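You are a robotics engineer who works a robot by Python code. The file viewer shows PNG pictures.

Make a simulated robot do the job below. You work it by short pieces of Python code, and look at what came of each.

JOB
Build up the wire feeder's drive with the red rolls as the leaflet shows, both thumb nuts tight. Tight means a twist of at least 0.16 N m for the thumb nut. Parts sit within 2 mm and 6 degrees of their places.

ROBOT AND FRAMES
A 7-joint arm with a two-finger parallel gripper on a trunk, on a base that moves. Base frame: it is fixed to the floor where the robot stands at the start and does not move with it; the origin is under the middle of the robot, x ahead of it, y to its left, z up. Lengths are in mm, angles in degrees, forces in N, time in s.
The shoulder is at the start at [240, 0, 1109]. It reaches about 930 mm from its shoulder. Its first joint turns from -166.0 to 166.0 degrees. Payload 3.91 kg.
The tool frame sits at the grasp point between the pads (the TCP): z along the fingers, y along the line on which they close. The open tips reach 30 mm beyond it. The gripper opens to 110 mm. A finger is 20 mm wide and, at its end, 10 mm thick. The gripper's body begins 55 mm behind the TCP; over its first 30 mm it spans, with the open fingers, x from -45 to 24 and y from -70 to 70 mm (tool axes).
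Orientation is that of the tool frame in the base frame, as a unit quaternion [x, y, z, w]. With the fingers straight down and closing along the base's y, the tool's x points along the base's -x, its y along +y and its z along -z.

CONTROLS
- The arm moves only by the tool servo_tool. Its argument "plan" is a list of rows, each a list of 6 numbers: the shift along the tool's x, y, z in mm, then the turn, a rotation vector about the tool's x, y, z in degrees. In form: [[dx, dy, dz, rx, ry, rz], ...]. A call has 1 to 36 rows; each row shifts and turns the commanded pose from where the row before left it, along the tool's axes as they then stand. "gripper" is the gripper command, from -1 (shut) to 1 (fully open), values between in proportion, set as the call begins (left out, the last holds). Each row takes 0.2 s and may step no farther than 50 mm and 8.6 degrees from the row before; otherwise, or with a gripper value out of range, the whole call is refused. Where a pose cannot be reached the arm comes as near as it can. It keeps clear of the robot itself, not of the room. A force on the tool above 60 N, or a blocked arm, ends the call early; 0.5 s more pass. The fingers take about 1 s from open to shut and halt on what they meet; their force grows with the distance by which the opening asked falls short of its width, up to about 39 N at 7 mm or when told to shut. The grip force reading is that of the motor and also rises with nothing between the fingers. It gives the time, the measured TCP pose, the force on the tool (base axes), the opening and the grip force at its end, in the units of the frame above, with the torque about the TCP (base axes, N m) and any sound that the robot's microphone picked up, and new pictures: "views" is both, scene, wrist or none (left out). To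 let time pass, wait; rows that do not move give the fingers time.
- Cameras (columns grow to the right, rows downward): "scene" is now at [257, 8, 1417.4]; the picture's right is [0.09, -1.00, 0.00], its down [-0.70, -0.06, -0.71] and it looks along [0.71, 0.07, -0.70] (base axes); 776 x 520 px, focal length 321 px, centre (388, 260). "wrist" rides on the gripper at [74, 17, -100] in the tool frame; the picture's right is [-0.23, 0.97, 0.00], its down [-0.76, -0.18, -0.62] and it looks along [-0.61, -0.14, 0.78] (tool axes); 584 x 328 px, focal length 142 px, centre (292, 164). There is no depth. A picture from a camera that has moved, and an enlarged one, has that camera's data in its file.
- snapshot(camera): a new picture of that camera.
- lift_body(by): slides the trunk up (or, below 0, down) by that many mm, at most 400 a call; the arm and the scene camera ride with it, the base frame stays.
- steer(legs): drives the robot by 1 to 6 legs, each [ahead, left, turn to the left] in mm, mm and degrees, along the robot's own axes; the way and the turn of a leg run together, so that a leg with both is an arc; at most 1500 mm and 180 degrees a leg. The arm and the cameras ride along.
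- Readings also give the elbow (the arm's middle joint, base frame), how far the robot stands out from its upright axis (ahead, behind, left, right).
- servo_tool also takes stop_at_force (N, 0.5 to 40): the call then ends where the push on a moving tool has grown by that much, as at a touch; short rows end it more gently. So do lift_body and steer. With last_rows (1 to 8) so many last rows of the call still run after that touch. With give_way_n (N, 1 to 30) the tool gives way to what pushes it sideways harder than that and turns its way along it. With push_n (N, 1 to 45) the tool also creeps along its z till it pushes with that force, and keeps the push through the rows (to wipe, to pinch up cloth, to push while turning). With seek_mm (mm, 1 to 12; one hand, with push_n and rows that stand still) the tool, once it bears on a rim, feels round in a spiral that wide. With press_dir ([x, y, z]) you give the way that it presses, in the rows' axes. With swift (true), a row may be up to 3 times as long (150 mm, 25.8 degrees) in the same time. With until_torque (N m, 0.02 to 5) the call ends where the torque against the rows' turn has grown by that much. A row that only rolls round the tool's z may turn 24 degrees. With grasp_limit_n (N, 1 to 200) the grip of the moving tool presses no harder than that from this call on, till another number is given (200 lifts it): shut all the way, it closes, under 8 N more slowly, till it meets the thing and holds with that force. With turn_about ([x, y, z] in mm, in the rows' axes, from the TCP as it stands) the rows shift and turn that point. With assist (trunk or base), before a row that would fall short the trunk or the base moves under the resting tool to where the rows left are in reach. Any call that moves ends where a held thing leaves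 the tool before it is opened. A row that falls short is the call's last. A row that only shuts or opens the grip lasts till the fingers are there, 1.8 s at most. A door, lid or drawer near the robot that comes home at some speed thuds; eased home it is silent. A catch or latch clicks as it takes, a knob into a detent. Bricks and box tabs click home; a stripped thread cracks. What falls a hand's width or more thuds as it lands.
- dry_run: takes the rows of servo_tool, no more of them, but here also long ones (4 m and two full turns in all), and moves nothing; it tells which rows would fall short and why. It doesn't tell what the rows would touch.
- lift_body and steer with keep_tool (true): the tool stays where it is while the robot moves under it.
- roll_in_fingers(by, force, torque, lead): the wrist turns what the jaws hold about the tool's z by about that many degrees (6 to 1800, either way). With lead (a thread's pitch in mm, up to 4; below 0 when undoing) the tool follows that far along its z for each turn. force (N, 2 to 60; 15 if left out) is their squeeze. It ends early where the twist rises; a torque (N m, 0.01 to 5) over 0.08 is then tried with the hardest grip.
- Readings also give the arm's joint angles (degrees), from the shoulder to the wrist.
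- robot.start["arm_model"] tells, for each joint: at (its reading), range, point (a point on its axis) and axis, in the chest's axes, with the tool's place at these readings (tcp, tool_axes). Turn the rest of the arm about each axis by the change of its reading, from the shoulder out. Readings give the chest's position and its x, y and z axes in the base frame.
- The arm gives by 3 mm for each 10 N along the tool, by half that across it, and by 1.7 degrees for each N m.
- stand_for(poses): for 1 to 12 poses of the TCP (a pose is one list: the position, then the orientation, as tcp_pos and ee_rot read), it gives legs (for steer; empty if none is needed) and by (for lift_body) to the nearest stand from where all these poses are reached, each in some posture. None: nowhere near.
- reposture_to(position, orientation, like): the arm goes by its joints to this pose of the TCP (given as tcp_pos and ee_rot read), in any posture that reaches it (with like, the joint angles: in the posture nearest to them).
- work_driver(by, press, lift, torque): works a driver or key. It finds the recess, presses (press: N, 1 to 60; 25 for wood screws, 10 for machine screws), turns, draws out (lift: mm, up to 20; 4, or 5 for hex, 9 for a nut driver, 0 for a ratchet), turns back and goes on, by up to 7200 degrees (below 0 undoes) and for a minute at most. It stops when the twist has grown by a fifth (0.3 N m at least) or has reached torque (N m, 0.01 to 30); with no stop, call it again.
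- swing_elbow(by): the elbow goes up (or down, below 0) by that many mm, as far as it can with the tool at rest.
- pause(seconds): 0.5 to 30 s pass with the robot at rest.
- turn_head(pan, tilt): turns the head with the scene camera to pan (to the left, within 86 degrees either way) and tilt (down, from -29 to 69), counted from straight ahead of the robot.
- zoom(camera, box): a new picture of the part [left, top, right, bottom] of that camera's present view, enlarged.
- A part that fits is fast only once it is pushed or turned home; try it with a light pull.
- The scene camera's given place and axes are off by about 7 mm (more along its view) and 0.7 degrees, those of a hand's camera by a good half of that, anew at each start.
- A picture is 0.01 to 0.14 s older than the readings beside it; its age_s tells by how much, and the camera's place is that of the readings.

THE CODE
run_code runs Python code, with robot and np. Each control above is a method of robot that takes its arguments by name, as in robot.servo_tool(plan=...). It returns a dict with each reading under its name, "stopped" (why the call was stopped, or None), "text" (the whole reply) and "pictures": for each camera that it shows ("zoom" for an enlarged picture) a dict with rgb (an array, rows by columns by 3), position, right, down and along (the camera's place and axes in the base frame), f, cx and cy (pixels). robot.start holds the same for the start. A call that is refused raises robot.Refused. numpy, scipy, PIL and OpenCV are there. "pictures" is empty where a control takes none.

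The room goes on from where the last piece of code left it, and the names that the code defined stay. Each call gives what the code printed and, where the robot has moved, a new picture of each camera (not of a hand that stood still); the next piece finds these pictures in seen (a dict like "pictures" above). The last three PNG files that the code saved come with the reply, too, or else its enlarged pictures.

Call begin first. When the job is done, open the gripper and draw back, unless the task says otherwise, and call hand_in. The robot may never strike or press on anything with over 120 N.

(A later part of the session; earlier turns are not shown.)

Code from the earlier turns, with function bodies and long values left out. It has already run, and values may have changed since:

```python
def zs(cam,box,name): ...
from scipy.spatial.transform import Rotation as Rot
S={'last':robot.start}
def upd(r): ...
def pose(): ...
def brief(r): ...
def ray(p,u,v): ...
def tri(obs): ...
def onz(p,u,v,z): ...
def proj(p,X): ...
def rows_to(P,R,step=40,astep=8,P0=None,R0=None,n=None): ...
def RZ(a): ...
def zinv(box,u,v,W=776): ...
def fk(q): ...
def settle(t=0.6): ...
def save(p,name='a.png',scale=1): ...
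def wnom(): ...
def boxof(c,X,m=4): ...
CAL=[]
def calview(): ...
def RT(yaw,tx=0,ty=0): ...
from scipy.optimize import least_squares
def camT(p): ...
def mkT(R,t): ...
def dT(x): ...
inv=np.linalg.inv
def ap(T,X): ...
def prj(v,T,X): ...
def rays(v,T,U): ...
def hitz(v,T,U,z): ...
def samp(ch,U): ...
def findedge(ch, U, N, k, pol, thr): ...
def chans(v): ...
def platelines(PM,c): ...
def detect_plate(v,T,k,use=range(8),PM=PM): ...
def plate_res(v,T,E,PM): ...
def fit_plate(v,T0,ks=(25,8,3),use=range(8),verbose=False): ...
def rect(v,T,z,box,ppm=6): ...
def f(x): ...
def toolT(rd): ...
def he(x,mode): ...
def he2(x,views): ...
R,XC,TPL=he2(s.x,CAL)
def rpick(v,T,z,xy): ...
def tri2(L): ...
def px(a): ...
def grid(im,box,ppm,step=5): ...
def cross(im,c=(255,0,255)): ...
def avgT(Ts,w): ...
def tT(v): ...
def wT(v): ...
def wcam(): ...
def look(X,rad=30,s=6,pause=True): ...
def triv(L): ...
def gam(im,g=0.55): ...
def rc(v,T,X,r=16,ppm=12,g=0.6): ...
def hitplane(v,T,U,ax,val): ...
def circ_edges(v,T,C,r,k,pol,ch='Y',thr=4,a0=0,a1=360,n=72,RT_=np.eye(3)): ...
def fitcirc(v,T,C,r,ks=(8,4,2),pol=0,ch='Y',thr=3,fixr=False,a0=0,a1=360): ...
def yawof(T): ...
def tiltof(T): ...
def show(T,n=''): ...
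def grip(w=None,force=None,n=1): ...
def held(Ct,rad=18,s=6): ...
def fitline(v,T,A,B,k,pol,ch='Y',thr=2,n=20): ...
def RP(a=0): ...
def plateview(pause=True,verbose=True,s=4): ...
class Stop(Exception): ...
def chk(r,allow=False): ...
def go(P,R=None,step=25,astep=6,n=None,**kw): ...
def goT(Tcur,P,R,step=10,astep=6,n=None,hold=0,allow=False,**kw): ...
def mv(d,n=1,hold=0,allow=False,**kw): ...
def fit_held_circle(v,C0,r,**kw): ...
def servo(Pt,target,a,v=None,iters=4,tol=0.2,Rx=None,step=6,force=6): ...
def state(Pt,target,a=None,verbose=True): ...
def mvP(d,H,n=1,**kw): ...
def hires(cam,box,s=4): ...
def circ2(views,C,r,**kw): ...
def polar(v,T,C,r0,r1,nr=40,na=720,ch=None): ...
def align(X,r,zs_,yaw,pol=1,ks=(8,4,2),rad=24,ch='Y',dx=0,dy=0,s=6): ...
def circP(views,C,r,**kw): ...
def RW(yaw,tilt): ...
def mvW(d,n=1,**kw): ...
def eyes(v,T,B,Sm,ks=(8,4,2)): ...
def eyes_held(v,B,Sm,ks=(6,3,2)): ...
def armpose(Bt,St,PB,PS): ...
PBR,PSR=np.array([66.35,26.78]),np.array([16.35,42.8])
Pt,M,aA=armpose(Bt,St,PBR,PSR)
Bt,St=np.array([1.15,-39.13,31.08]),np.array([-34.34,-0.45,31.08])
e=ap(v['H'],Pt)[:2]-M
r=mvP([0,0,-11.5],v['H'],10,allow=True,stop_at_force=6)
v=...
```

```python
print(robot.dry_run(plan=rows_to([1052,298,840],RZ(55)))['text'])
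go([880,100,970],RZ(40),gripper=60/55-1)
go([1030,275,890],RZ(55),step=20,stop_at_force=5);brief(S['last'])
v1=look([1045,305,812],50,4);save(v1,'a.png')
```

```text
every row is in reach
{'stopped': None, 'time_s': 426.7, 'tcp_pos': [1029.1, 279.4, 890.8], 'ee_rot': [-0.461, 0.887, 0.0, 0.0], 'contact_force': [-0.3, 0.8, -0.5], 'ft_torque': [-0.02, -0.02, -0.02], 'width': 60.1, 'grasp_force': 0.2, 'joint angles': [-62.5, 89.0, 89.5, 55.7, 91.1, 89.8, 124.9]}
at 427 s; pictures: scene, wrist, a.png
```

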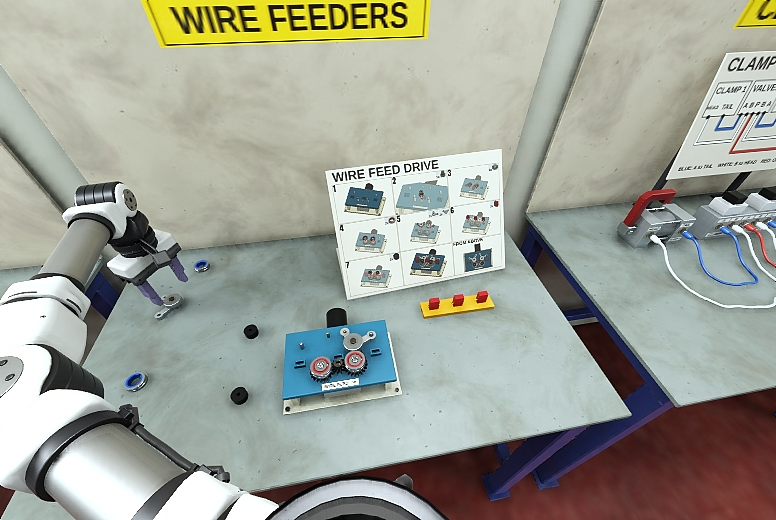

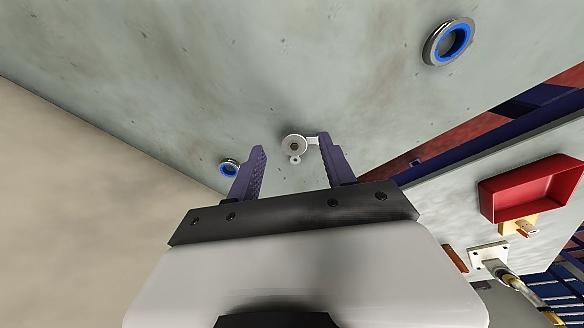

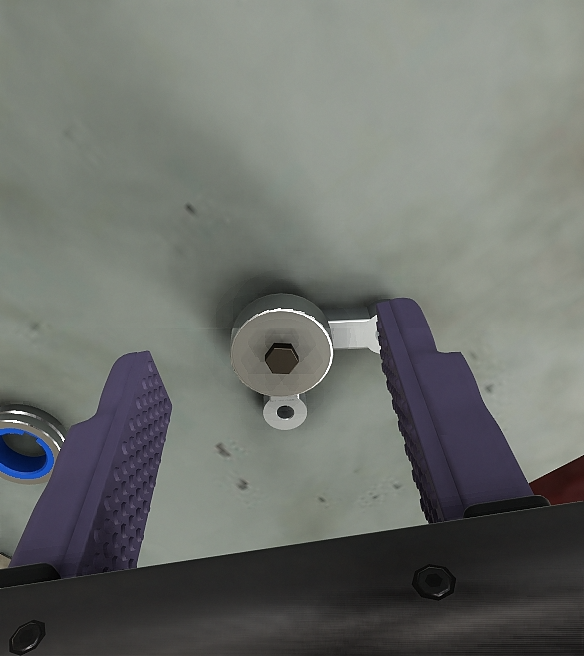

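```python
Xs=hitz(v1,v1['W'],[285,412],809);Xa=hitz(v1,v1['W'],[282,353],821);d=(Xs-Xa)[:2];an=np.degrees(np.arctan2(d[1],d[0]));print(Xa,Xs,an,np.linalg.norm(d))
Xb=np.array([*(Xa[:2]+39.4*np.array([np.cos(np.radians(an+90)),np.sin(np.radians(an+90))])),809])
# on the plate the small eye is at 66.4 deg; grip 12 deg off the plate's u axis
yg=an-(66.4-96.26)+(-12-6.26);print(yg)
go([Xa[0],Xa[1],866],RZ(yg),step=8,astep=4,gripper=1,stop_at_force=4)
v=look((Xb+Xs+Xa)/3,42,6);B,Sm=eyes(v,v['W'],Xb,Xs,ks=(12,5,2));save(v,'a.png')
```

```text
[1043.05743522  298.33887568  821.        ] [1068.09920932  323.41437248  809.        ] 45.03855294261795 35.438270125333325
56.638552942617956
big [1015.9   326.29  809.  ] 9.01 59 small [1068.37  323.28  809.  ] 9.01 66 dist 52.55 ang 176.72
at 430 s; pictures: scene, wrist, a.png
```

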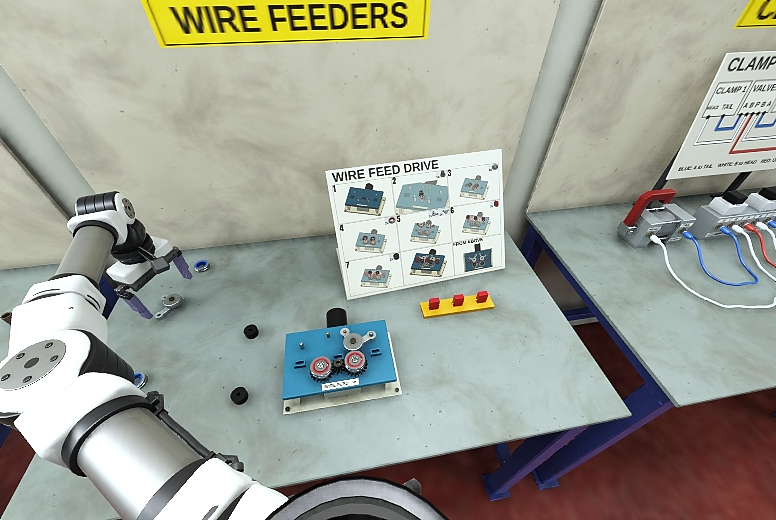

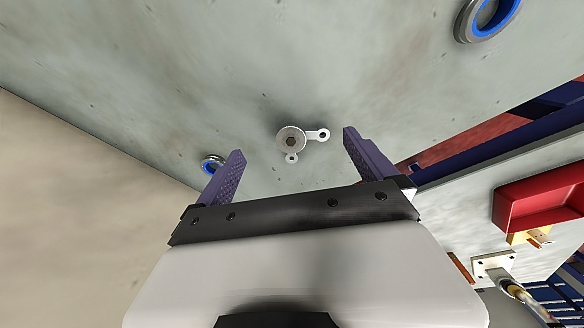

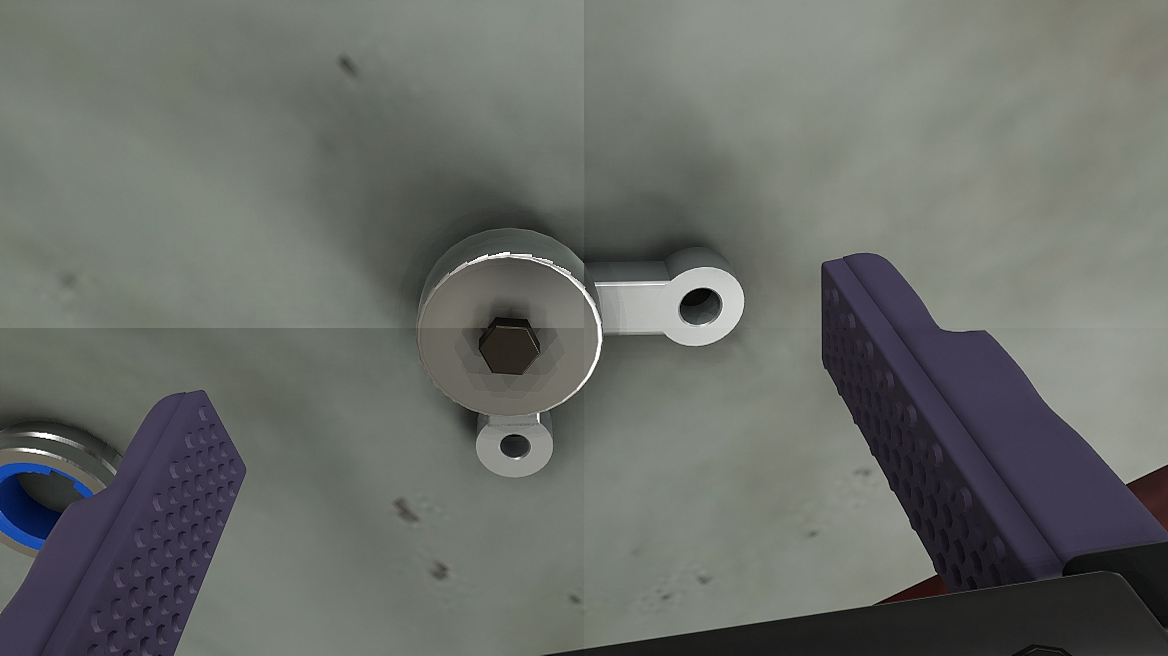

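```python
def roller_from(B,Sm,sg):
    e=(B-Sm)[:2]/np.linalg.norm((B-Sm)[:2]);n=np.array([-e[1],e[0]])*sg
    a=(34.93**2-39.4**2+52.5**2)/(2*52.5);return np.array([*(Sm[:2]+a*e+np.sqrt(34.93**2-a*a)*n),B[2]])
Xa2=roller_from(B,Sm,1);print(Xa2)
grip(46)
r=goT(tT(v),[Xa2[0],Xa2[1],840.3],RZ(yg),step=3,stop_at_force=3,allow=True);print(r['stopped'])
v=held([-6,14,28],38);brief(S['last'])
Ti=inv(tT(v));Bt0,St0=eyes_held(v,ap(Ti,B),ap(Ti,Sm),ks=(10,4,2));print(roller_from(Bt0,St0,-1));save(v,'a.png')
```

```text
[1043.82244137  298.43594063  809.        ]
None
{'stopped': None, 'time_s': 433.8, 'tcp_pos': [1043.7, 298.5, 841.4], 'ee_rot': [-0.474, 0.88, 0.0, 0.0], 'contact_force': [-0.5, -0.3, 0.1], 'ft_torque': [0.02, 0.0, 0.01], 'width': 46.6, 'grasp_force': 0.1, 'joint angles': [-57.9, 85.4, 91.1, 44.5, 92.5, 85.9, 129.6]}
big [-8.89 38.41 34.04] 9.1 31 small [-35.34  -7.34  34.04] 9.06 59 dist 52.85 ang 59.96
big [-8.3  38.29 33.14] 9.04 31 small [-34.58  -7.16  33.14] 9.0 59 dist 52.5 ang 59.96
-> [-8.3  38.29 33.14] [-34.58  -7.16  33.14]
[-0.33437191 -0.29843679 33.13547886]
at 434 s; pictures: scene, wrist, a.png
```

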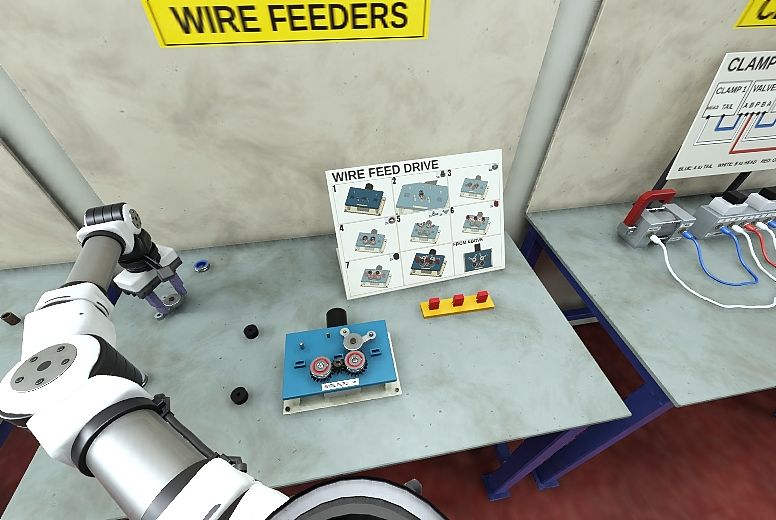

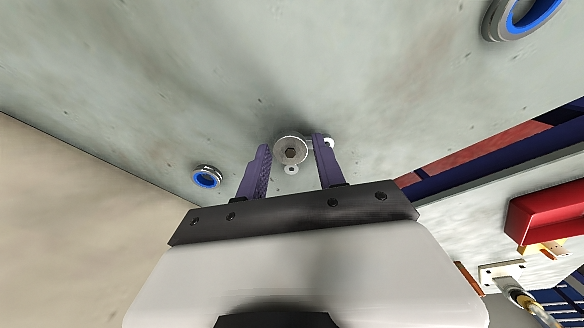

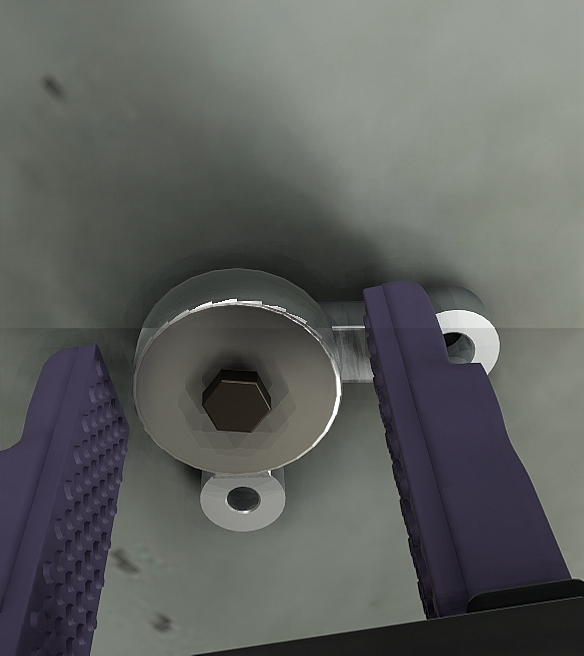

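```python
r=mv([-0.2,-0.2,1.7],2,stop_at_force=3,allow=True);print(r['stopped'])
r=grip(None);brief(r)
r=mv([0,0,-8],4);brief(r)
v=held([-6,14,28],38);Bt,St=eyes_held(v,Bt0-[0,0,1.7],St0-[0,0,1.7],ks=(8,4,2));print(roller_from(Bt,St,-1));save(v,'a.png')
```

```text
None
{'stopped': None, 'time_s': 435.5, 'tcp_pos': [1044.7, 298.3, 840.0], 'ee_rot': [-0.474, 0.88, 0.0, 0.0], 'contact_force': [0.7, 0.0, 0.5], 'ft_torque': [-0.07, -0.03, -0.01], 'width': 35.4, 'grasp_force': 38.8, 'joint angles': [-57.6, 85.2, 91.1, 43.9, 92.5, 85.8, 129.9]}
{'stopped': None, 'time_s': 436.6, 'tcp_pos': [1045.6, 297.6, 847.7], 'ee_rot': [-0.473, 0.881, 0.0, -0.001], 'contact_force': [0.2, 0.1, -1.4], 'ft_torque': [0.02, -0.04, -0.01], 'width': 35.4, 'grasp_force': 38.7, 'joint angles': [-57.7, 85.9, 90.9, 44.3, 92.2, 86.4, 129.7]}
big [-8.16 38.85 31.44] 9.05 48 small [-34.72  -6.67  31.44] 9.02 59 dist 52.7 ang 59.75
big [-7.83 38.78 30.93] 9.01 48 small [-34.28  -6.57  30.93] 8.99 59 dist 52.5 ang 59.75
-> [-7.83 38.78 30.93] [-34.29  -6.57  30.93]
[-1.03969878e-02  1.62597939e-01  3.09301289e+01]
at 437 s; pictures: scene, wrist, a.png
```

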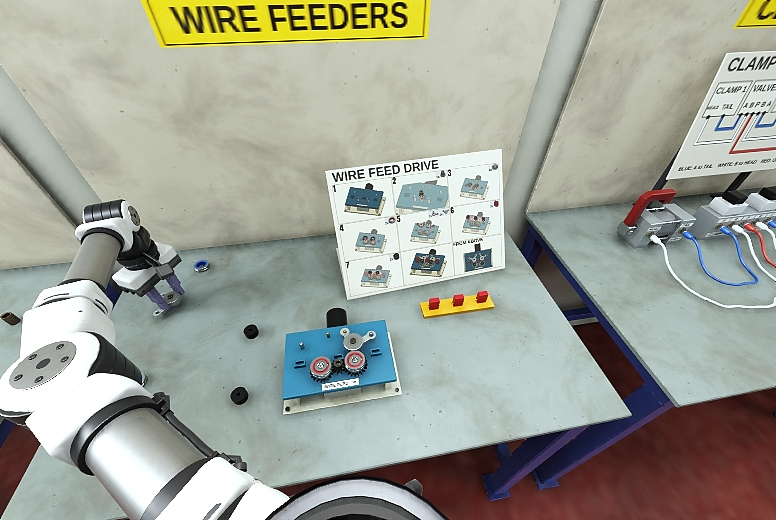

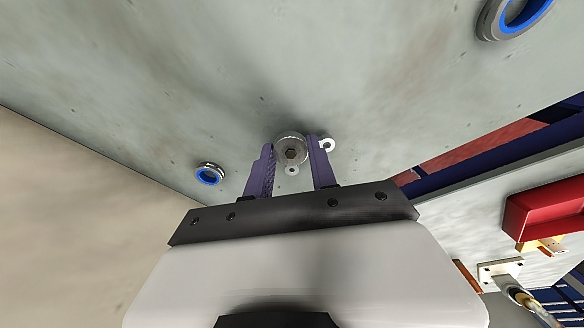

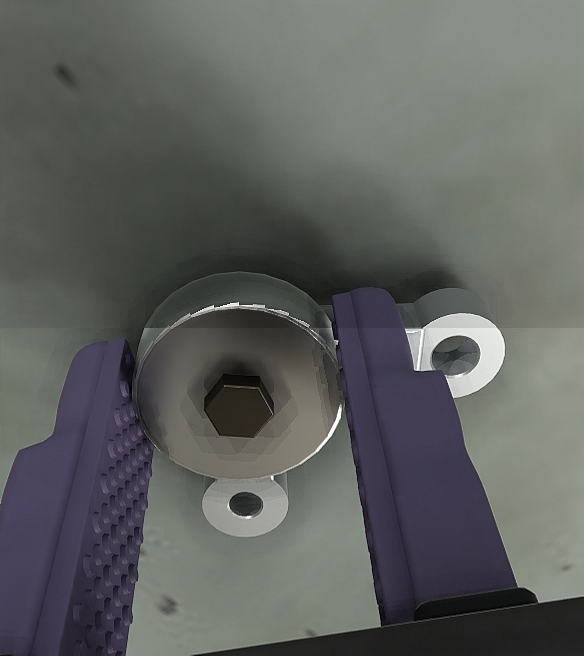

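```python
PBL,PSL=np.array([-66.3,26.8]),np.array([-16.35,42.8])
Pt,M,aA=armpose(Bt,St,PBL,PSL);print(Pt,M,aA)
go([1020,280,960],RZ(yg),step=10,astep=3)
G=ap(TPL,np.array([*M,50])-RP(aA).apply(Pt))
go(G,RZ(aA-6.26),step=14,astep=3);brief(S['last'])
vh=held([-6,14,28],38);eyes(vh,XC,Bt,St,ks=(3,2))
v=plateview();CAL.append(v)
v=servo(Pt,[*M,30],aA,v,iters=1,tol=0.7)
v=servo(Pt,[*M,21],aA,v,iters=2,tol=0.6,step=2.5)
print(np.round(ap(v['H'],Bt+[0,0,10]),2),np.round(ap(v['H'],St+[0,0,10]),2))
save(v,'a.png')
```

```text
[-21.05962139  16.10311557  40.93012887] [-41.325  34.8  ] -12.492177384379545
{'stopped': None, 'time_s': 446.0, 'tcp_pos': [789.7, -22.4, 952.7], 'ee_rot': [0.163, 0.987, 0.003, 0.003], 'contact_force': [0.4, 0.0, -1.2], 'ft_torque': [-0.01, 0.02, 0.04], 'width': 35.4, 'grasp_force': 39.3, 'joint angles': [-74.5, 92.0, 81.9, 132.1, 83.4, 94.8, 133.6]}
big [-8.06 38.77 30.93] 9.19 18 small [-34.27  -6.57  30.93] 9.0 58 dist 52.37 ang 59.97
[35, 16, 10, 56, 6, 6, 18, 18] med res 0.04
hand in plate [-28.53  14.4   90.45] yaw 77.61 tilt [-0.26  0.29]
  vs readings [ 0.23 -0.47 -0.17]
err [ 1.39  3.83 19.69] ang [0.29 0.26 0.1 ] n 165
err [ 0.78 -0.4  -1.69] ang [ 0.13 -0.25  0.08] n 172
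err [ 0.78 -0.4   7.31] ang [ 0.13 -0.25  0.08] n 172
err [-1.74  0.54  0.74] ang [-0.33  0.31  0.1 ] n 177
err [-0.78 -0.49  0.38] ang [ 0.05 -0.3   0.11] n 178
[-67.09  26.26  21.24] [-17.12  42.37  21.52]
at 452 s; pictures: scene, wrist, a.png
```

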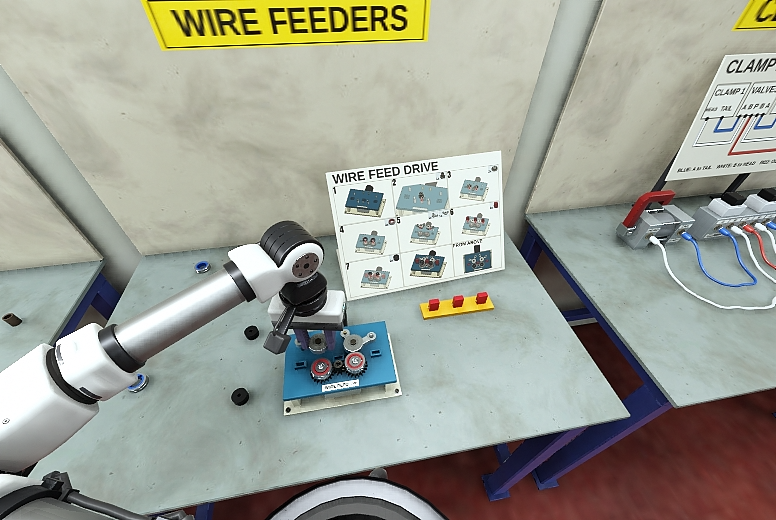

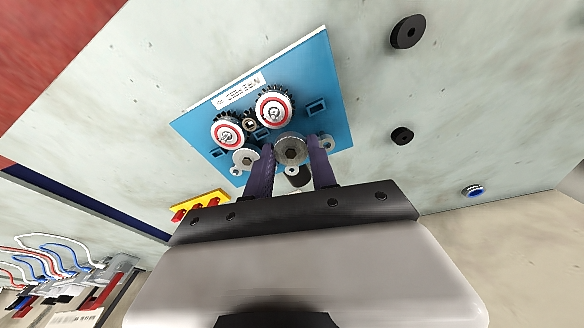

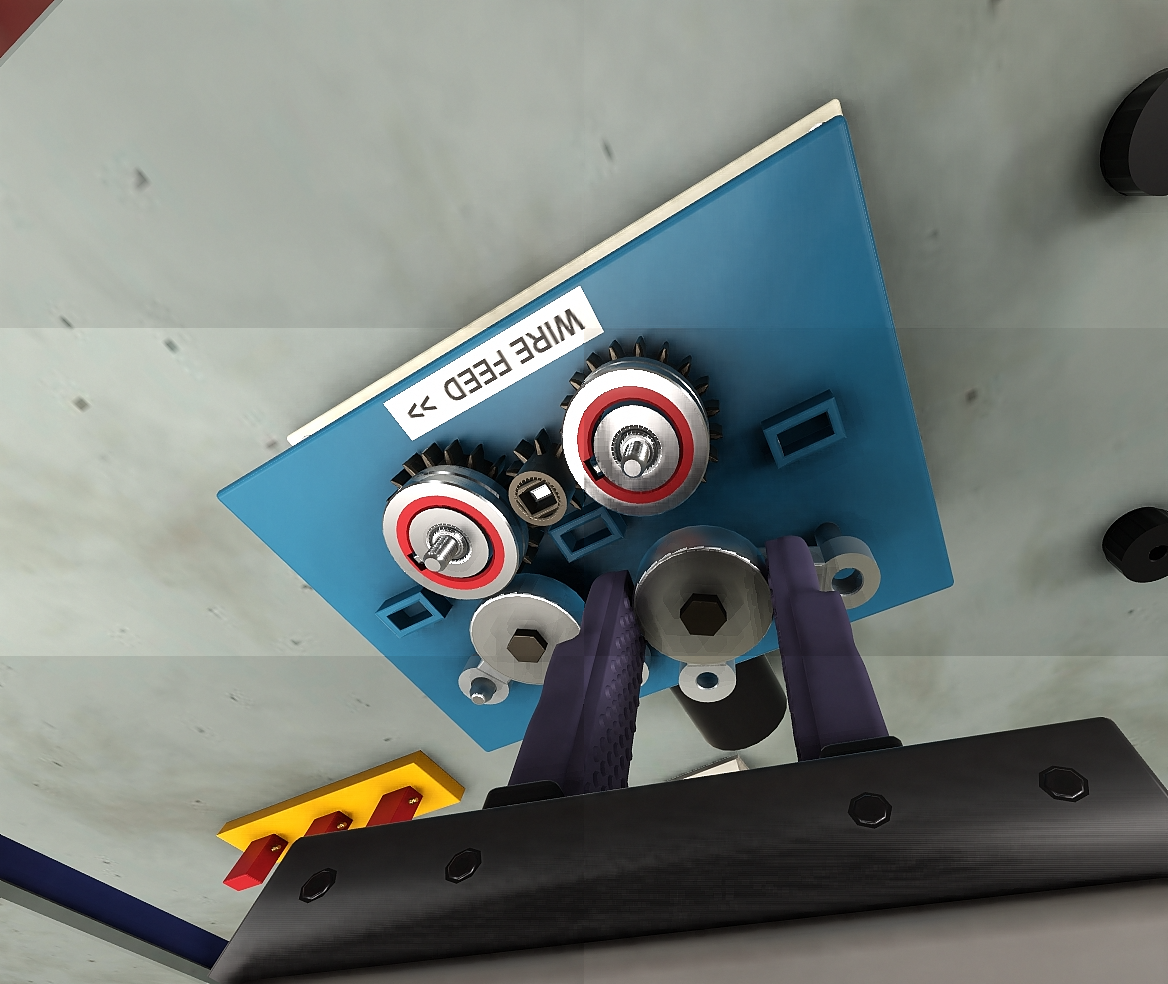

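```python
r=mvP([0.7,0.45,-2.2],v['H'],2,stop_at_force=5)
v=state(Pt,None);e=ap(v['H'],Pt)[:2]-M
r=mvP([-0.6*e[0],-0.6*e[1],-10],v['H'],10,allow=True,stop_at_force=5);print(r['stopped']);brief(r)
v=state(Pt,None);save(gam(rect(v,v['T'],18,[-90,-20,20,60],8),.7),'a.png')
```

```text
part at [-40.99  33.1   19.36] yaw -12.39 tilt [0.29 0.07] F(plate) [-0.  -0.  -0.6] tq [0.02, -0.01, 0.03] w 35.4
None
{'stopped': None, 'time_s': 455.3, 'tcp_pos': [787.5, -22.2, 912.2], 'ee_rot': [0.161, 0.987, 0.001, -0.001], 'contact_force': [-1.3, 3.4, -0.4], 'ft_torque': [0.14, 0.02, 0.13], 'width': 35.4, 'grasp_force': 38.8, 'joint angles': [-75.1, 88.5, 87.9, 132.9, 89.6, 92.8, 133.5]}
part at [-41.25  35.23   9.09] yaw -12.15 tilt [-0.07 -0.12] F(plate) [-2.6 -1.8 -0.2] tq [0.17, 0.02, 0.15] w 35.4
at 456 s; pictures: scene, wrist, a.png
```

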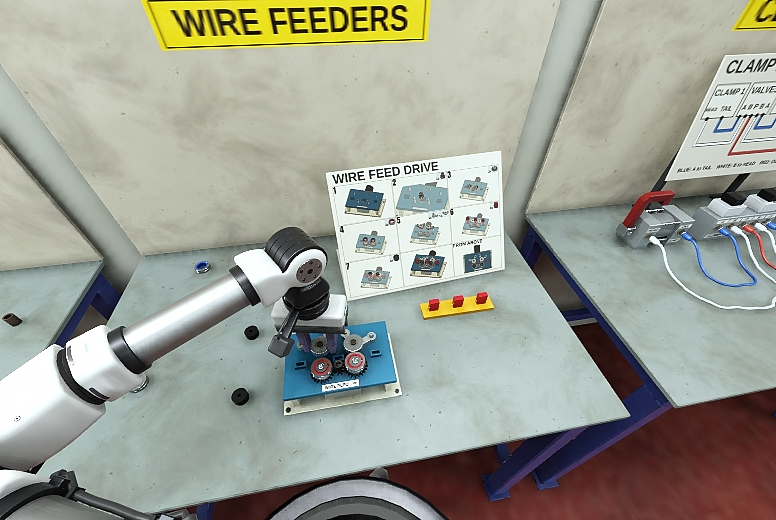

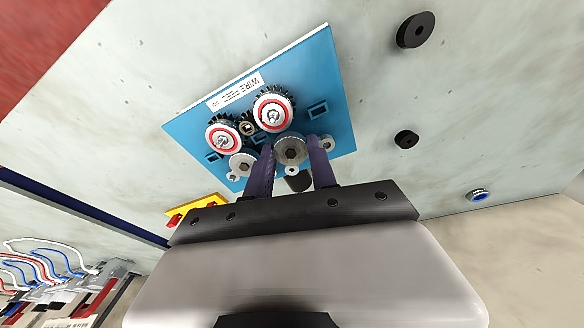

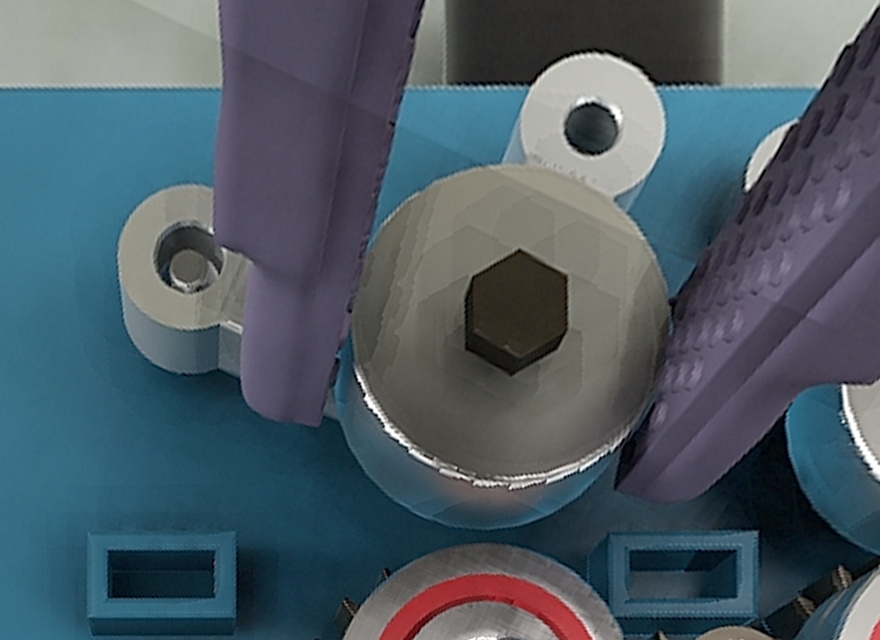

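```python
r=mvP([-0.4,-0.3,-12],v['H'],10,allow=True,stop_at_force=7);print(r['stopped']);brief(r)
v=state(Pt,None)
if ap(v['H'],Pt)[2]<0.9:
    grip(41);settle(0.5)
    mv([0,0,-55],10,stop_at_force=5)
    grip(100)
    go(ap(TPL,[0,10,95]),RZ(-6))
    v=plateview();CAL.append(v)
    eyes(v,v['T'],[*PBL,10],[*PSL,10]);eyes(v,v['T'],[*PBR,10],[*PSR,10])
save(gam(rect(v,v['T'],10,[-90,-55,90,60],6),.7),'a.png')
```

```text
stopped in row 10: the force on the tool changed by as much as was asked; the commanded pose now lies on the row's line, as far along as the tool got
{'stopped': "stopped in row 10: the force on the tool changed by as much as was asked; the commanded pose now lies on the row's line, as far along as the tool got", 'time_s': 458.6, 'tcp_pos': [787.3, -21.7, 901.9], 'ee_rot': [0.161, 0.987, -0.001, -0.002], 'contact_force': [-3.2, 1.3, 0.1], 'ft_torque': [0.01, 0.01, 0.1], 'width': 35.4, 'grasp_force': 39.1, 'joint angles': [-75.3, 88.0, 89.3, 132.9, 90.9, 92.0, 133.7]}
part at [-41.29  35.25  -0.08] yaw -12.19 tilt [ 0.03 -0.08] F(plate) [-1.1 -2.7  0.7] tq [0.01, 0.03, 0.06] w 35.4
[28, 35, 33, 54, 6, 6, 18, 18] med res 0.05
hand in plate [ 0.16  9.91 97.37] yaw 90.38 tilt [0.35 0.21]
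  vs readings [-0.51 -0.06  0.46]
big [-66.18  27.09  10.  ] 9.0 45 small [-16.22  43.13  10.  ] 9.02 62 dist 52.47 ang -162.21
big [66.43 26.82 10.  ] 9.02 58 small [16.36 42.58 10.  ] 9.0 59 dist 52.49 ang -17.47
at 466 s; pictures: scene, wrist, a.png
```

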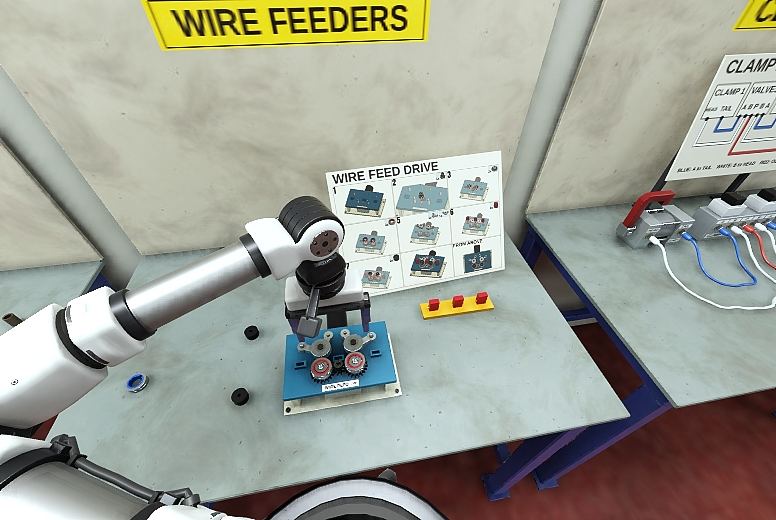

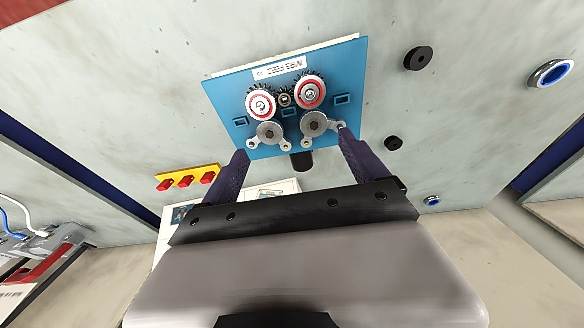

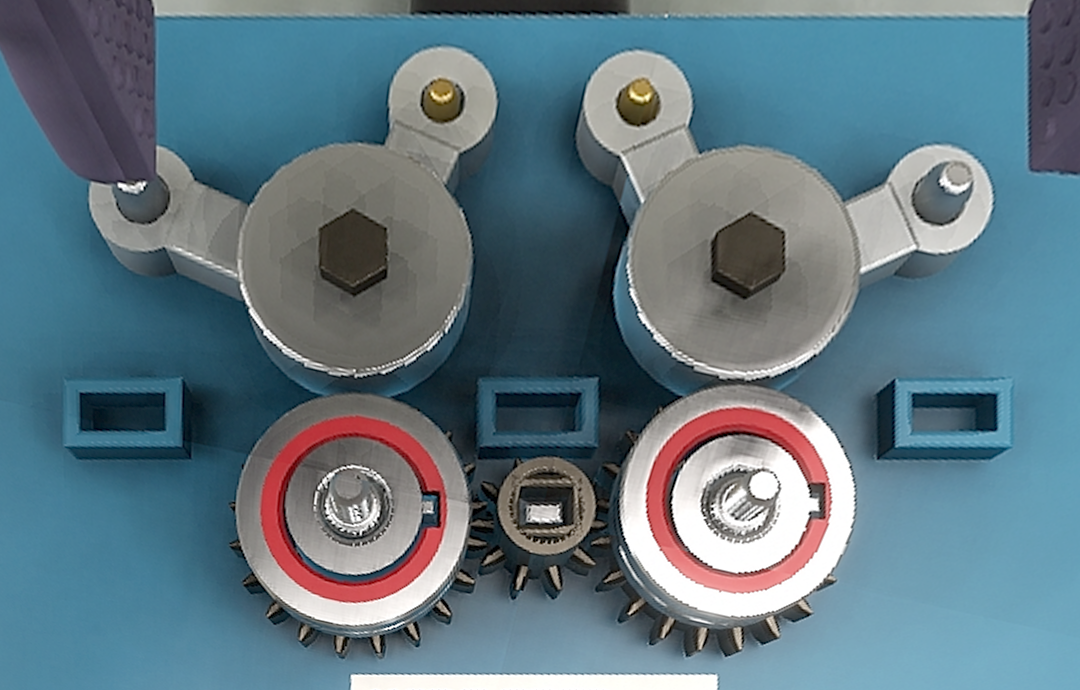

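```python
go([790,-250,970],RZ(0),gripper=70/55-1)
go([835,-340,910],RZ(-5),step=15,stop_at_force=5);v1=look([845,-345,825],75,4);brief(S['last'])
go([835,-340,915],RZ(85),step=15,stop_at_force=5);v2=look([845,-345,825],55,4);brief(S['last'])
save(v1,'a.png');save(v2,'b.png')
```

```text
{'stopped': None, 'time_s': 473.6, 'tcp_pos': [835.2, -340.7, 907.7], 'ee_rot': [0.042, 0.999, -0.004, 0.003], 'contact_force': [0.5, 0.0, -0.6], 'ft_torque': [0.01, 0.0, -0.01], 'width': 70.2, 'grasp_force': 0.0, 'joint angles': [-21.0, 92.8, 91.8, 103.2, 88.0, 87.2, 95.6]}
{'stopped': None, 'time_s': 477.7, 'tcp_pos': [834.0, -340.6, 914.2], 'ee_rot': [-0.675, 0.738, 0.001, 0.001], 'contact_force': [0.5, 0.2, 0.3], 'ft_torque': [-0.04, -0.01, 0.02], 'width': 70.2, 'grasp_force': 0.1, 'joint angles': [-20.7, 94.1, 92.3, 102.9, 86.6, 86.9, 6.0]}
at 478 s; pictures: scene, wrist, a.png, b.png
```

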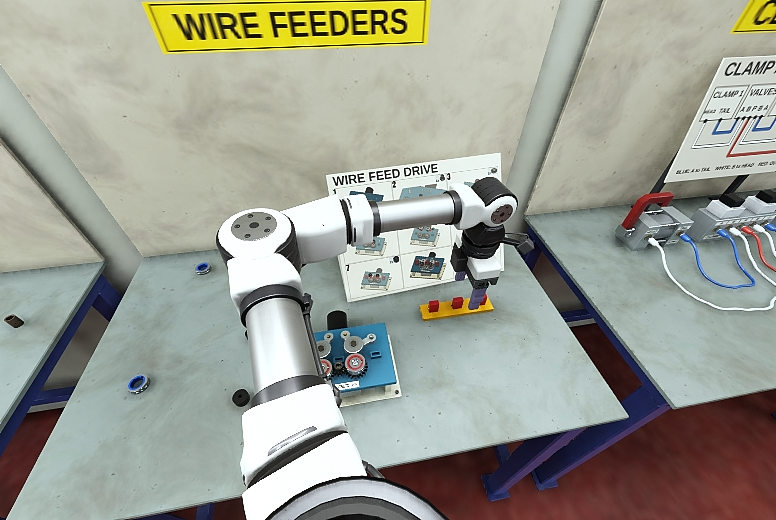

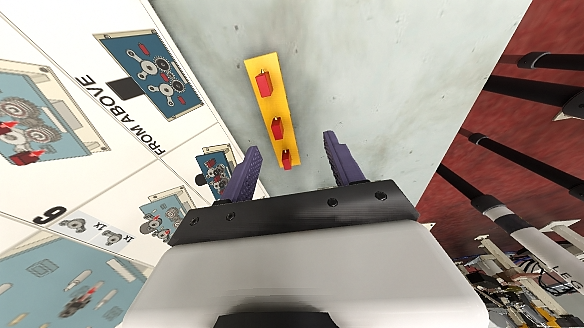

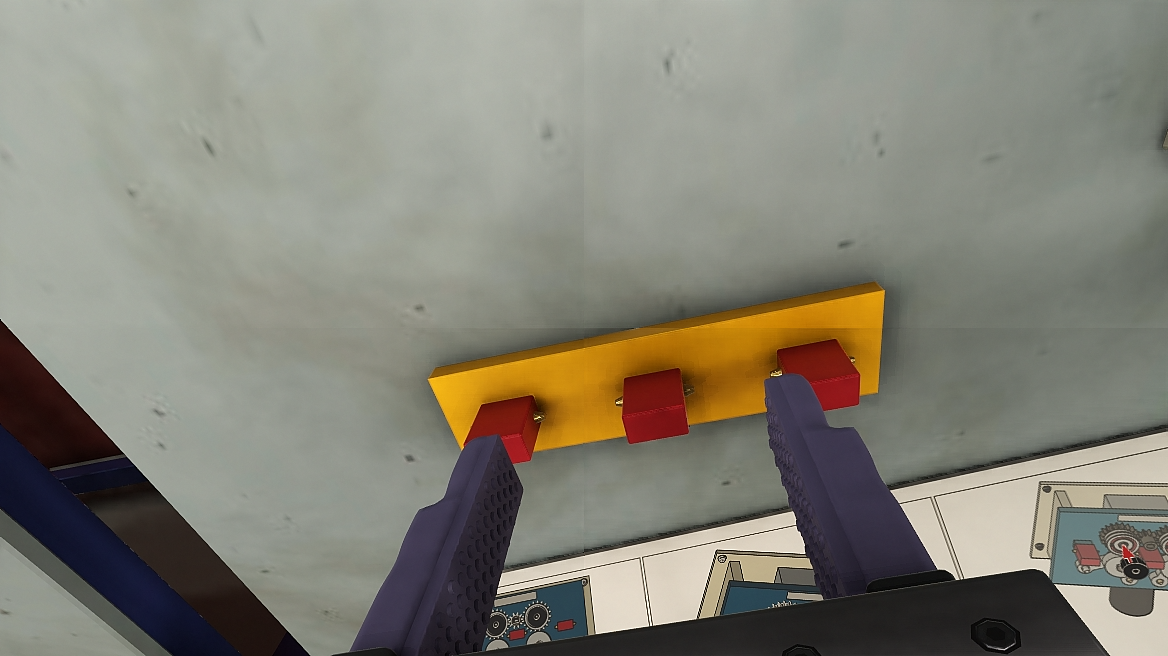

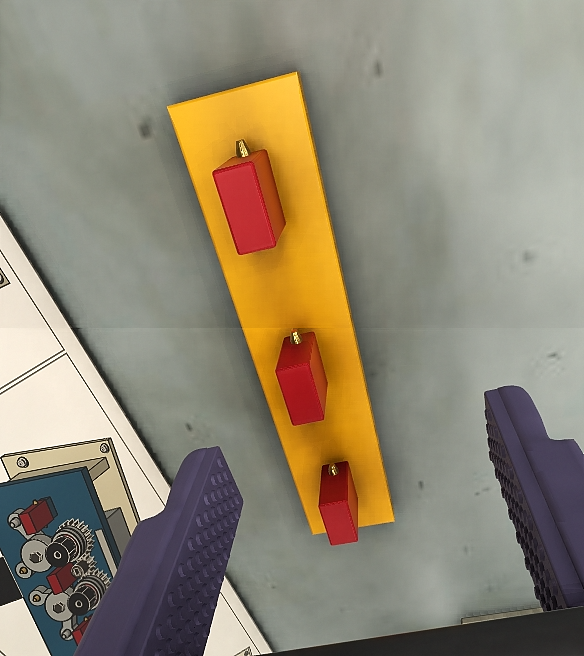

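```python
cs=[triv([(v1,a),(v2,b)]) for a,b in(((622,416),(307,365)),((685,404),(324,420)),((689,433),(294,427)),((628,444),(276,371)))]
for c in cs: print(np.round(c[0],2),c[1])
print('rack',triv([(v1,(428,379)),(v2,(298,72))]),triv([(v1,(884,291)),(v2,(394,521))]),triv([(v1,(879,392)),(v2,(312,534))]))
print('nozzle',triv([(v1,(616,404)),(v2,(295,333))]))
zt=np.mean([c[0][2] for c in cs])
G3=[hitz(v2,v2['W'],u,zt) for u in((245,208),(300,396),(341,523))];print(np.round(G3,1))
save(np.hstack([rc(v2,v2['W'],g,18,12) for g in G3]),'a.png')
```

```text
[ 848.15 -349.81  838.95] [0.05 0.05]
[ 850.41 -328.1   838.  ] [0.38 0.38]
[ 861.17 -329.54  839.45] [0.31 0.31]
[ 858.7  -351.3   840.01] [0.29 0.29]
rack (array([ 825.14430823, -422.15831092,  810.18923887]), array([0.44, 0.44])) (array([ 844.29942693, -253.11756997,  809.35542084]), array([0.4, 0.4])) (array([ 884.60500212, -256.53491247,  808.08151318]), array([0.51, 0.51]))
nozzle (array([ 852.59692092, -354.59721917,  819.44305994]), array([0.43, 0.43]))
[[ 847.7 -398.5  839.1]
 [ 854.4 -340.2  839.1]
 [ 859.5 -282.6  839.1]]
at 478 s; pictures: a.png
```

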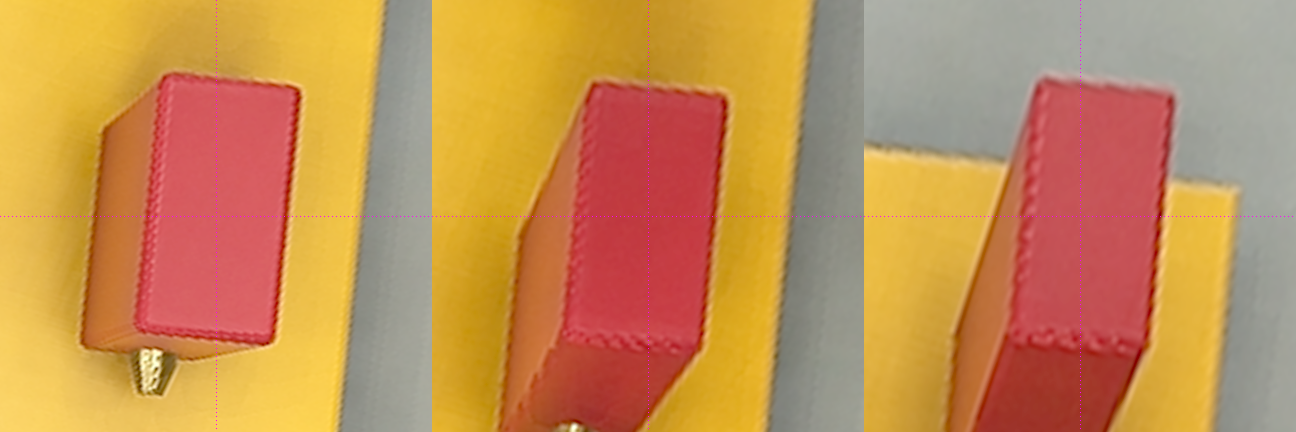

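```python
GD=dict(L=22.,W=12.,H=30.,b=0.8)
def box_edges(v,T,Tb,k,D=GD,ch='RG',thr=5,only=None):
    # Tb: frame at the centre of the block's top, z up. Returns silhouette edges.
    c=ap(inv(Tb),T[:3,3]);lo=np.array([-D['L']/2,-D['W']/2,-D['H']]);hi=np.array([D['L']/2,D['W']/2,0]);out=[]
    for ax in range(3):
        i,j=[a for a in range(3) if a!=ax]
        for si in(-1,1):
            for sj in(-1,1):
                fi=(c[i]>hi[i]) if si>0 else (c[i]<lo[i]);fj=(c[j]>hi[j]) if sj>0 else (c[j]<lo[j])
                if fi==fj: continue
                if only and not only(ax,i,si,j,sj): continue
                X=np.zeros((14,3));X[:,ax]=np.linspace(lo[ax]+1.5,hi[ax]-1.5,14);X[:,i]=(hi[i] if si>0 else lo[i])-si*.2;X[:,j]=(hi[j] if sj>0 else lo[j])-sj*.2
                n=np.zeros(3);n[i]=si;n[j]=sj
                U=prj(v,T,ap(Tb,X));d=U[-1]-U[0];d/=np.linalg.norm(d);N=np.array([-d[1],d[0]]);N*=np.sign((prj(v,T,ap(Tb,X[7]+.1*n))-U[7])@N);N=np.tile(N,(14,1))
                I=v['rgb'].astype(np.float32)
                if 'red' not in chans(v): v['ch']['red']=255*(I[...,0]-I[...,1])/(I[...,0]+I[...,1]+30)
                Q,ok,g=findedge(v['ch']['red'],U,N,k,1,thr)
                ok&=samp(v['ch']['red'],Q-3*N)>70
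                Q2,ok2,g=findedge(v['ch']['Y'],Q,N,1.5,0,3);Q=np.where(ok2[:,None],Q2,Q)
                if ok.sum()>2: out.append((ax,i,si,j,sj,Q[ok]))
    return out
def box_res(v,T,Tb,E,D=GD):
    Tc=inv(Tb)@T;c=Tc[:3,3];lo=np.array([-D['L']/2,-D['W']/2,-D['H']])+D['b'];hi=np.array([D['L']/2,D['W']/2,0])-D['b'];R=[]
    for ax,i,si,j,sj,Q in E:
        p=np.zeros(3);p[i]=hi[i] if si>0 else lo[i];p[j]=hi[j] if sj>0 else lo[j];t=np.eye(3)[ax];n=np.zeros(3);n[i]=si;n[j]=sj
        m=np.cross(rays(v,Tc,Q),t);m/=np.linalg.norm(m,axis=1)[:,None];m*=np.sign(m@n)[:,None];R.append(m@(c-p)-D['b'])
    return np.concatenate(R)
def fit_box(v,T,Tb,ks=(10,4,2),zsd=0.01,only=None):
    T0=Tb.copy()
    for k in ks:
        E=box_edges(v,T,Tb,k,only=only);Tb0=Tb.copy()
        f=lambda x:np.r_[box_res(v,T,Tb0@dT([0,0,x[3],*x[:3]]),E)/0.1,(inv(T0)@Tb0@dT([0,0,x[3],*x[:3]]))[2,3]/zsd]
        s=least_squares(f,np.zeros(4),loss='soft_l1',x_scale=[1,1,1,.05]);Tb=Tb0@dT([0,0,s.x[3],*s.x[:3]])
    print('box',np.round(Tb[:3,3],2),'ang',round(np.degrees(np.arctan2(Tb[1,0],Tb[0,0])),2),[(e[0],len(e[5])) for e in E],'res',round(np.median(np.abs(s.fun))*.1,3))
    return Tb,E
def boxT(g,a=83.6): return mkT(Rot.from_euler('z',a,degrees=True),g)
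# size from the middle guide, seen from both sides
Tm=boxT(G3[1]);obs=[]
for v in(v1,v2):
    Tb,E=fit_box(v,v['W'],Tm);obs.append((v,Tb,E))
Tb,E=fit_box(v2,v2['W'],boxT(G3[0]));obs.append((v2,Tb,E))
def f(x):
    D=dict(GD,L=x[0],W=x[1],H=x[2]);return np.concatenate([box_res(v,v['W'],Tb@dT([0,0,x[3+3*i],x[4+3*i],x[5+3*i],0]),E,D) for i,(v,Tb,E) in enumerate(obs)])
s=least_squares(f,np.r_[22,12,30,np.zeros(9)],loss='soft_l1',f_scale=.1);print(s.x[:3],np.median(np.abs(s.fun)))
g=G3[2];go([g[0],g[1],885],RZ(83.6),step=10,gripper=26/55-1,stop_at_force=4)
v=look(g-[0,0,12],22);Tb,E=fit_box(v,v['W'],boxT(g));save(v,'a.png')
```

```text
box [ 855.37 -339.85  839.1 ] ang 83.1 [(0, 14), (0, 14), (1, 14), (1, 14), (2, 14), (2, 14)] res 0.11
box [ 854.39 -339.99  839.1 ] ang 83.26 [(0, 14), (0, 14), (1, 8), (1, 14), (2, 14), (2, 14)] res 0.055
box [ 848.08 -397.88  839.1 ] ang 83.66 [(0, 14), (0, 14), (1, 11), (1, 14), (2, 12), (2, 14)] res 0.052
[21.76749995 11.85852432 30.1882819 ] 0.0395005438579783
box [ 860.68 -281.65  839.1 ] ang 83.44 [(0, 14), (0, 14), (1, 9), (1, 14), (2, 14), (2, 9)] res 0.045
at 482 s; pictures: scene, wrist, a.png
```

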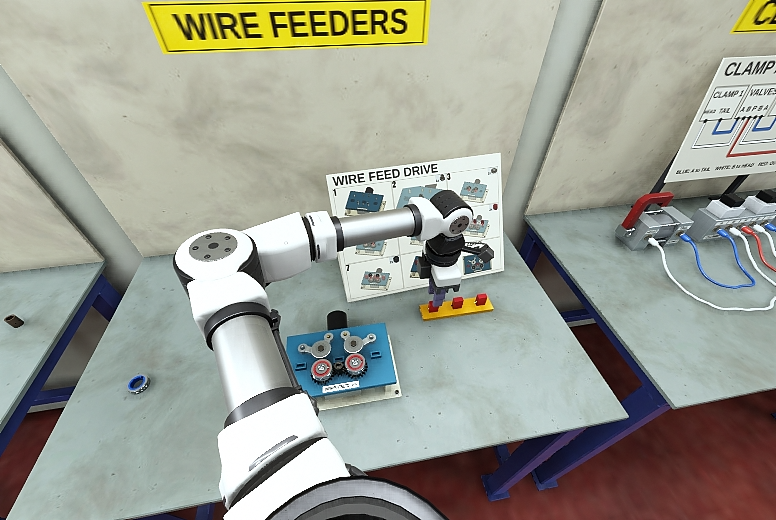

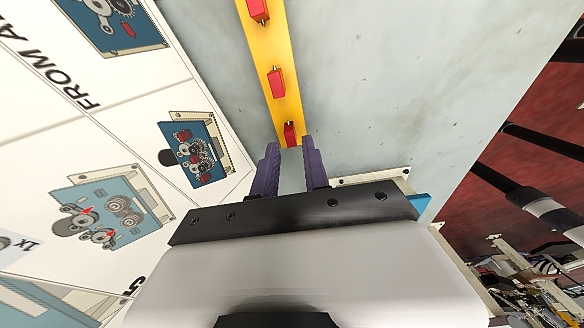

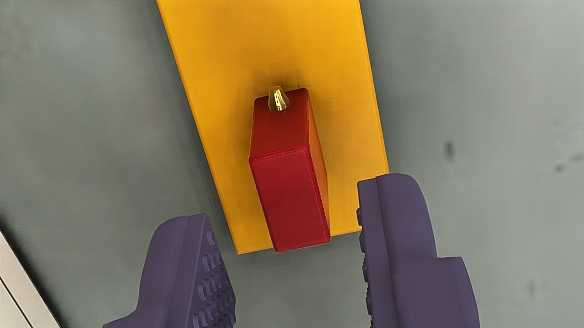

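```python
GD['b']=1.0
def guide_in_tool(v,Tt,zsd=0.01,ks=(8,3,2),only=None):
    return fit_box(v,XC,Tt,ks=ks,zsd=zsd,only=only)[0]
r=goT(tT(v),[Tb[0,3],Tb[1,3],856.5],RZ(83.5),step=4,stop_at_force=3);brief(r)
v=held([0,0,28],16);Tt=inv(tT(v))@Tb;print(np.round(Tt[:3,3],2))
Tt1=guide_in_tool(v,Tt);Tt2=guide_in_tool(v,Tt,zsd=100)
save(gam(v['rgb']),'a.png')
```

```text
{'stopped': None, 'time_s': 483.4, 'tcp_pos': [860.8, -282.7, 855.3], 'ee_rot': [-0.664, 0.748, -0.001, -0.001], 'contact_force': [-0.3, -0.6, -0.1], 'ft_torque': [0.04, 0.01, -0.03], 'width': 25.4, 'grasp_force': 0.0, 'joint angles': [-28.6, 90.2, 97.8, 104.8, 91.8, 82.3, 13.3]}
[-1.6  -0.85 15.65]
box [-0.18 -0.31 15.66] ang 179.9 [(0, 14), (0, 14), (1, 9), (1, 14), (2, 14), (2, 6)] res 0.062
box [-0.62 -0.42 16.38] ang 179.67 [(0, 14), (0, 14), (1, 9), (1, 14), (2, 14), (2, 6)] res 0.032
at 484 s; pictures: scene, wrist, a.png
```

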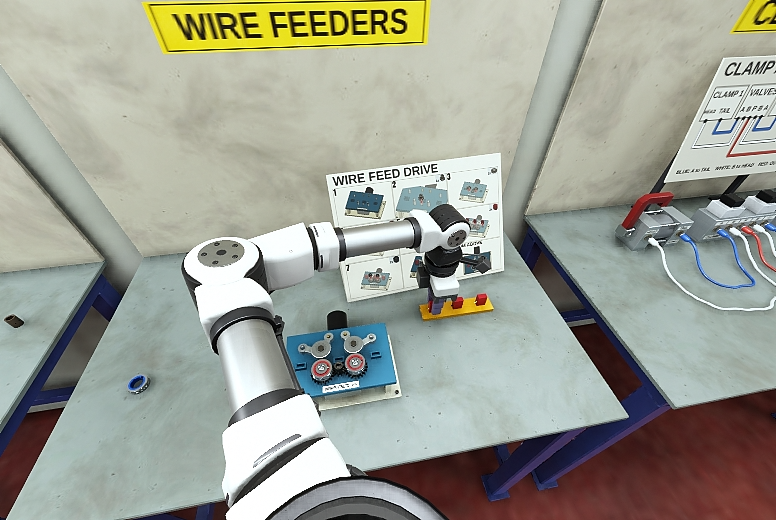

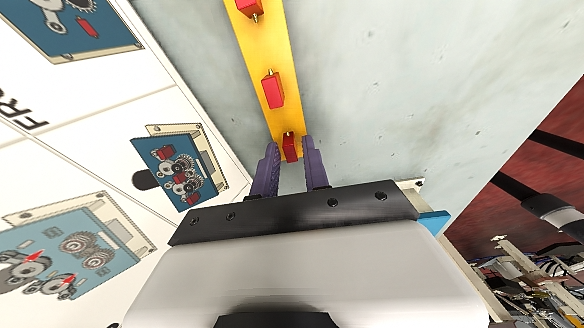

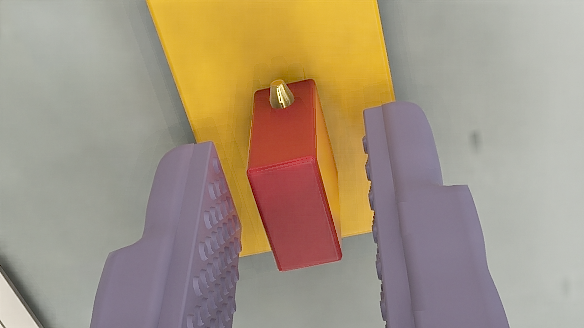

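```python
r=grip(None);brief(r)
r=mv([0,0,-16],10,stop_at_force=8);brief(r)
r=mv([0,0,-14],3);
v=held([0,0,28],16)
onlyx=lambda ax,i,si,j,sj: ax==1
Tt=Tt2.copy();Tt[1,3]=0.1;Tt[2,3]=16.1
Tt=guide_in_tool(v,Tt,ks=(6,3,2),only=onlyx)
save(gam(v['rgb']),'a.png')
p=zs('scene',[400,260,490,325],'b.png')
```

```text
{'stopped': None, 'time_s': 485.0, 'tcp_pos': [861.5, -283.9, 855.1], 'ee_rot': [-0.664, 0.748, -0.001, -0.001], 'contact_force': [0.4, 0.5, 0.0], 'ft_torque': [0.01, -0.01, 0.02], 'width': 10.8, 'grasp_force': 39.2, 'joint angles': [-28.6, 90.1, 97.9, 104.7, 91.9, 82.2, 13.3]}
{'stopped': None, 'time_s': 487.4, 'tcp_pos': [859.0, -284.8, 871.9], 'ee_rot': [-0.664, 0.748, -0.001, -0.001], 'contact_force': [-0.4, -0.6, -0.2], 'ft_torque': [0.0, -0.02, 0.0], 'width': 10.8, 'grasp_force': 39.5, 'joint angles': [-28.7, 91.4, 96.3, 105.2, 90.2, 83.4, 13.1]}
box [ -1.87 -20.71  16.09] ang 177.07 [(1, 8), (1, 3)] res 0.058
at 489 s; pictures: scene, wrist, a.png, b.png
```

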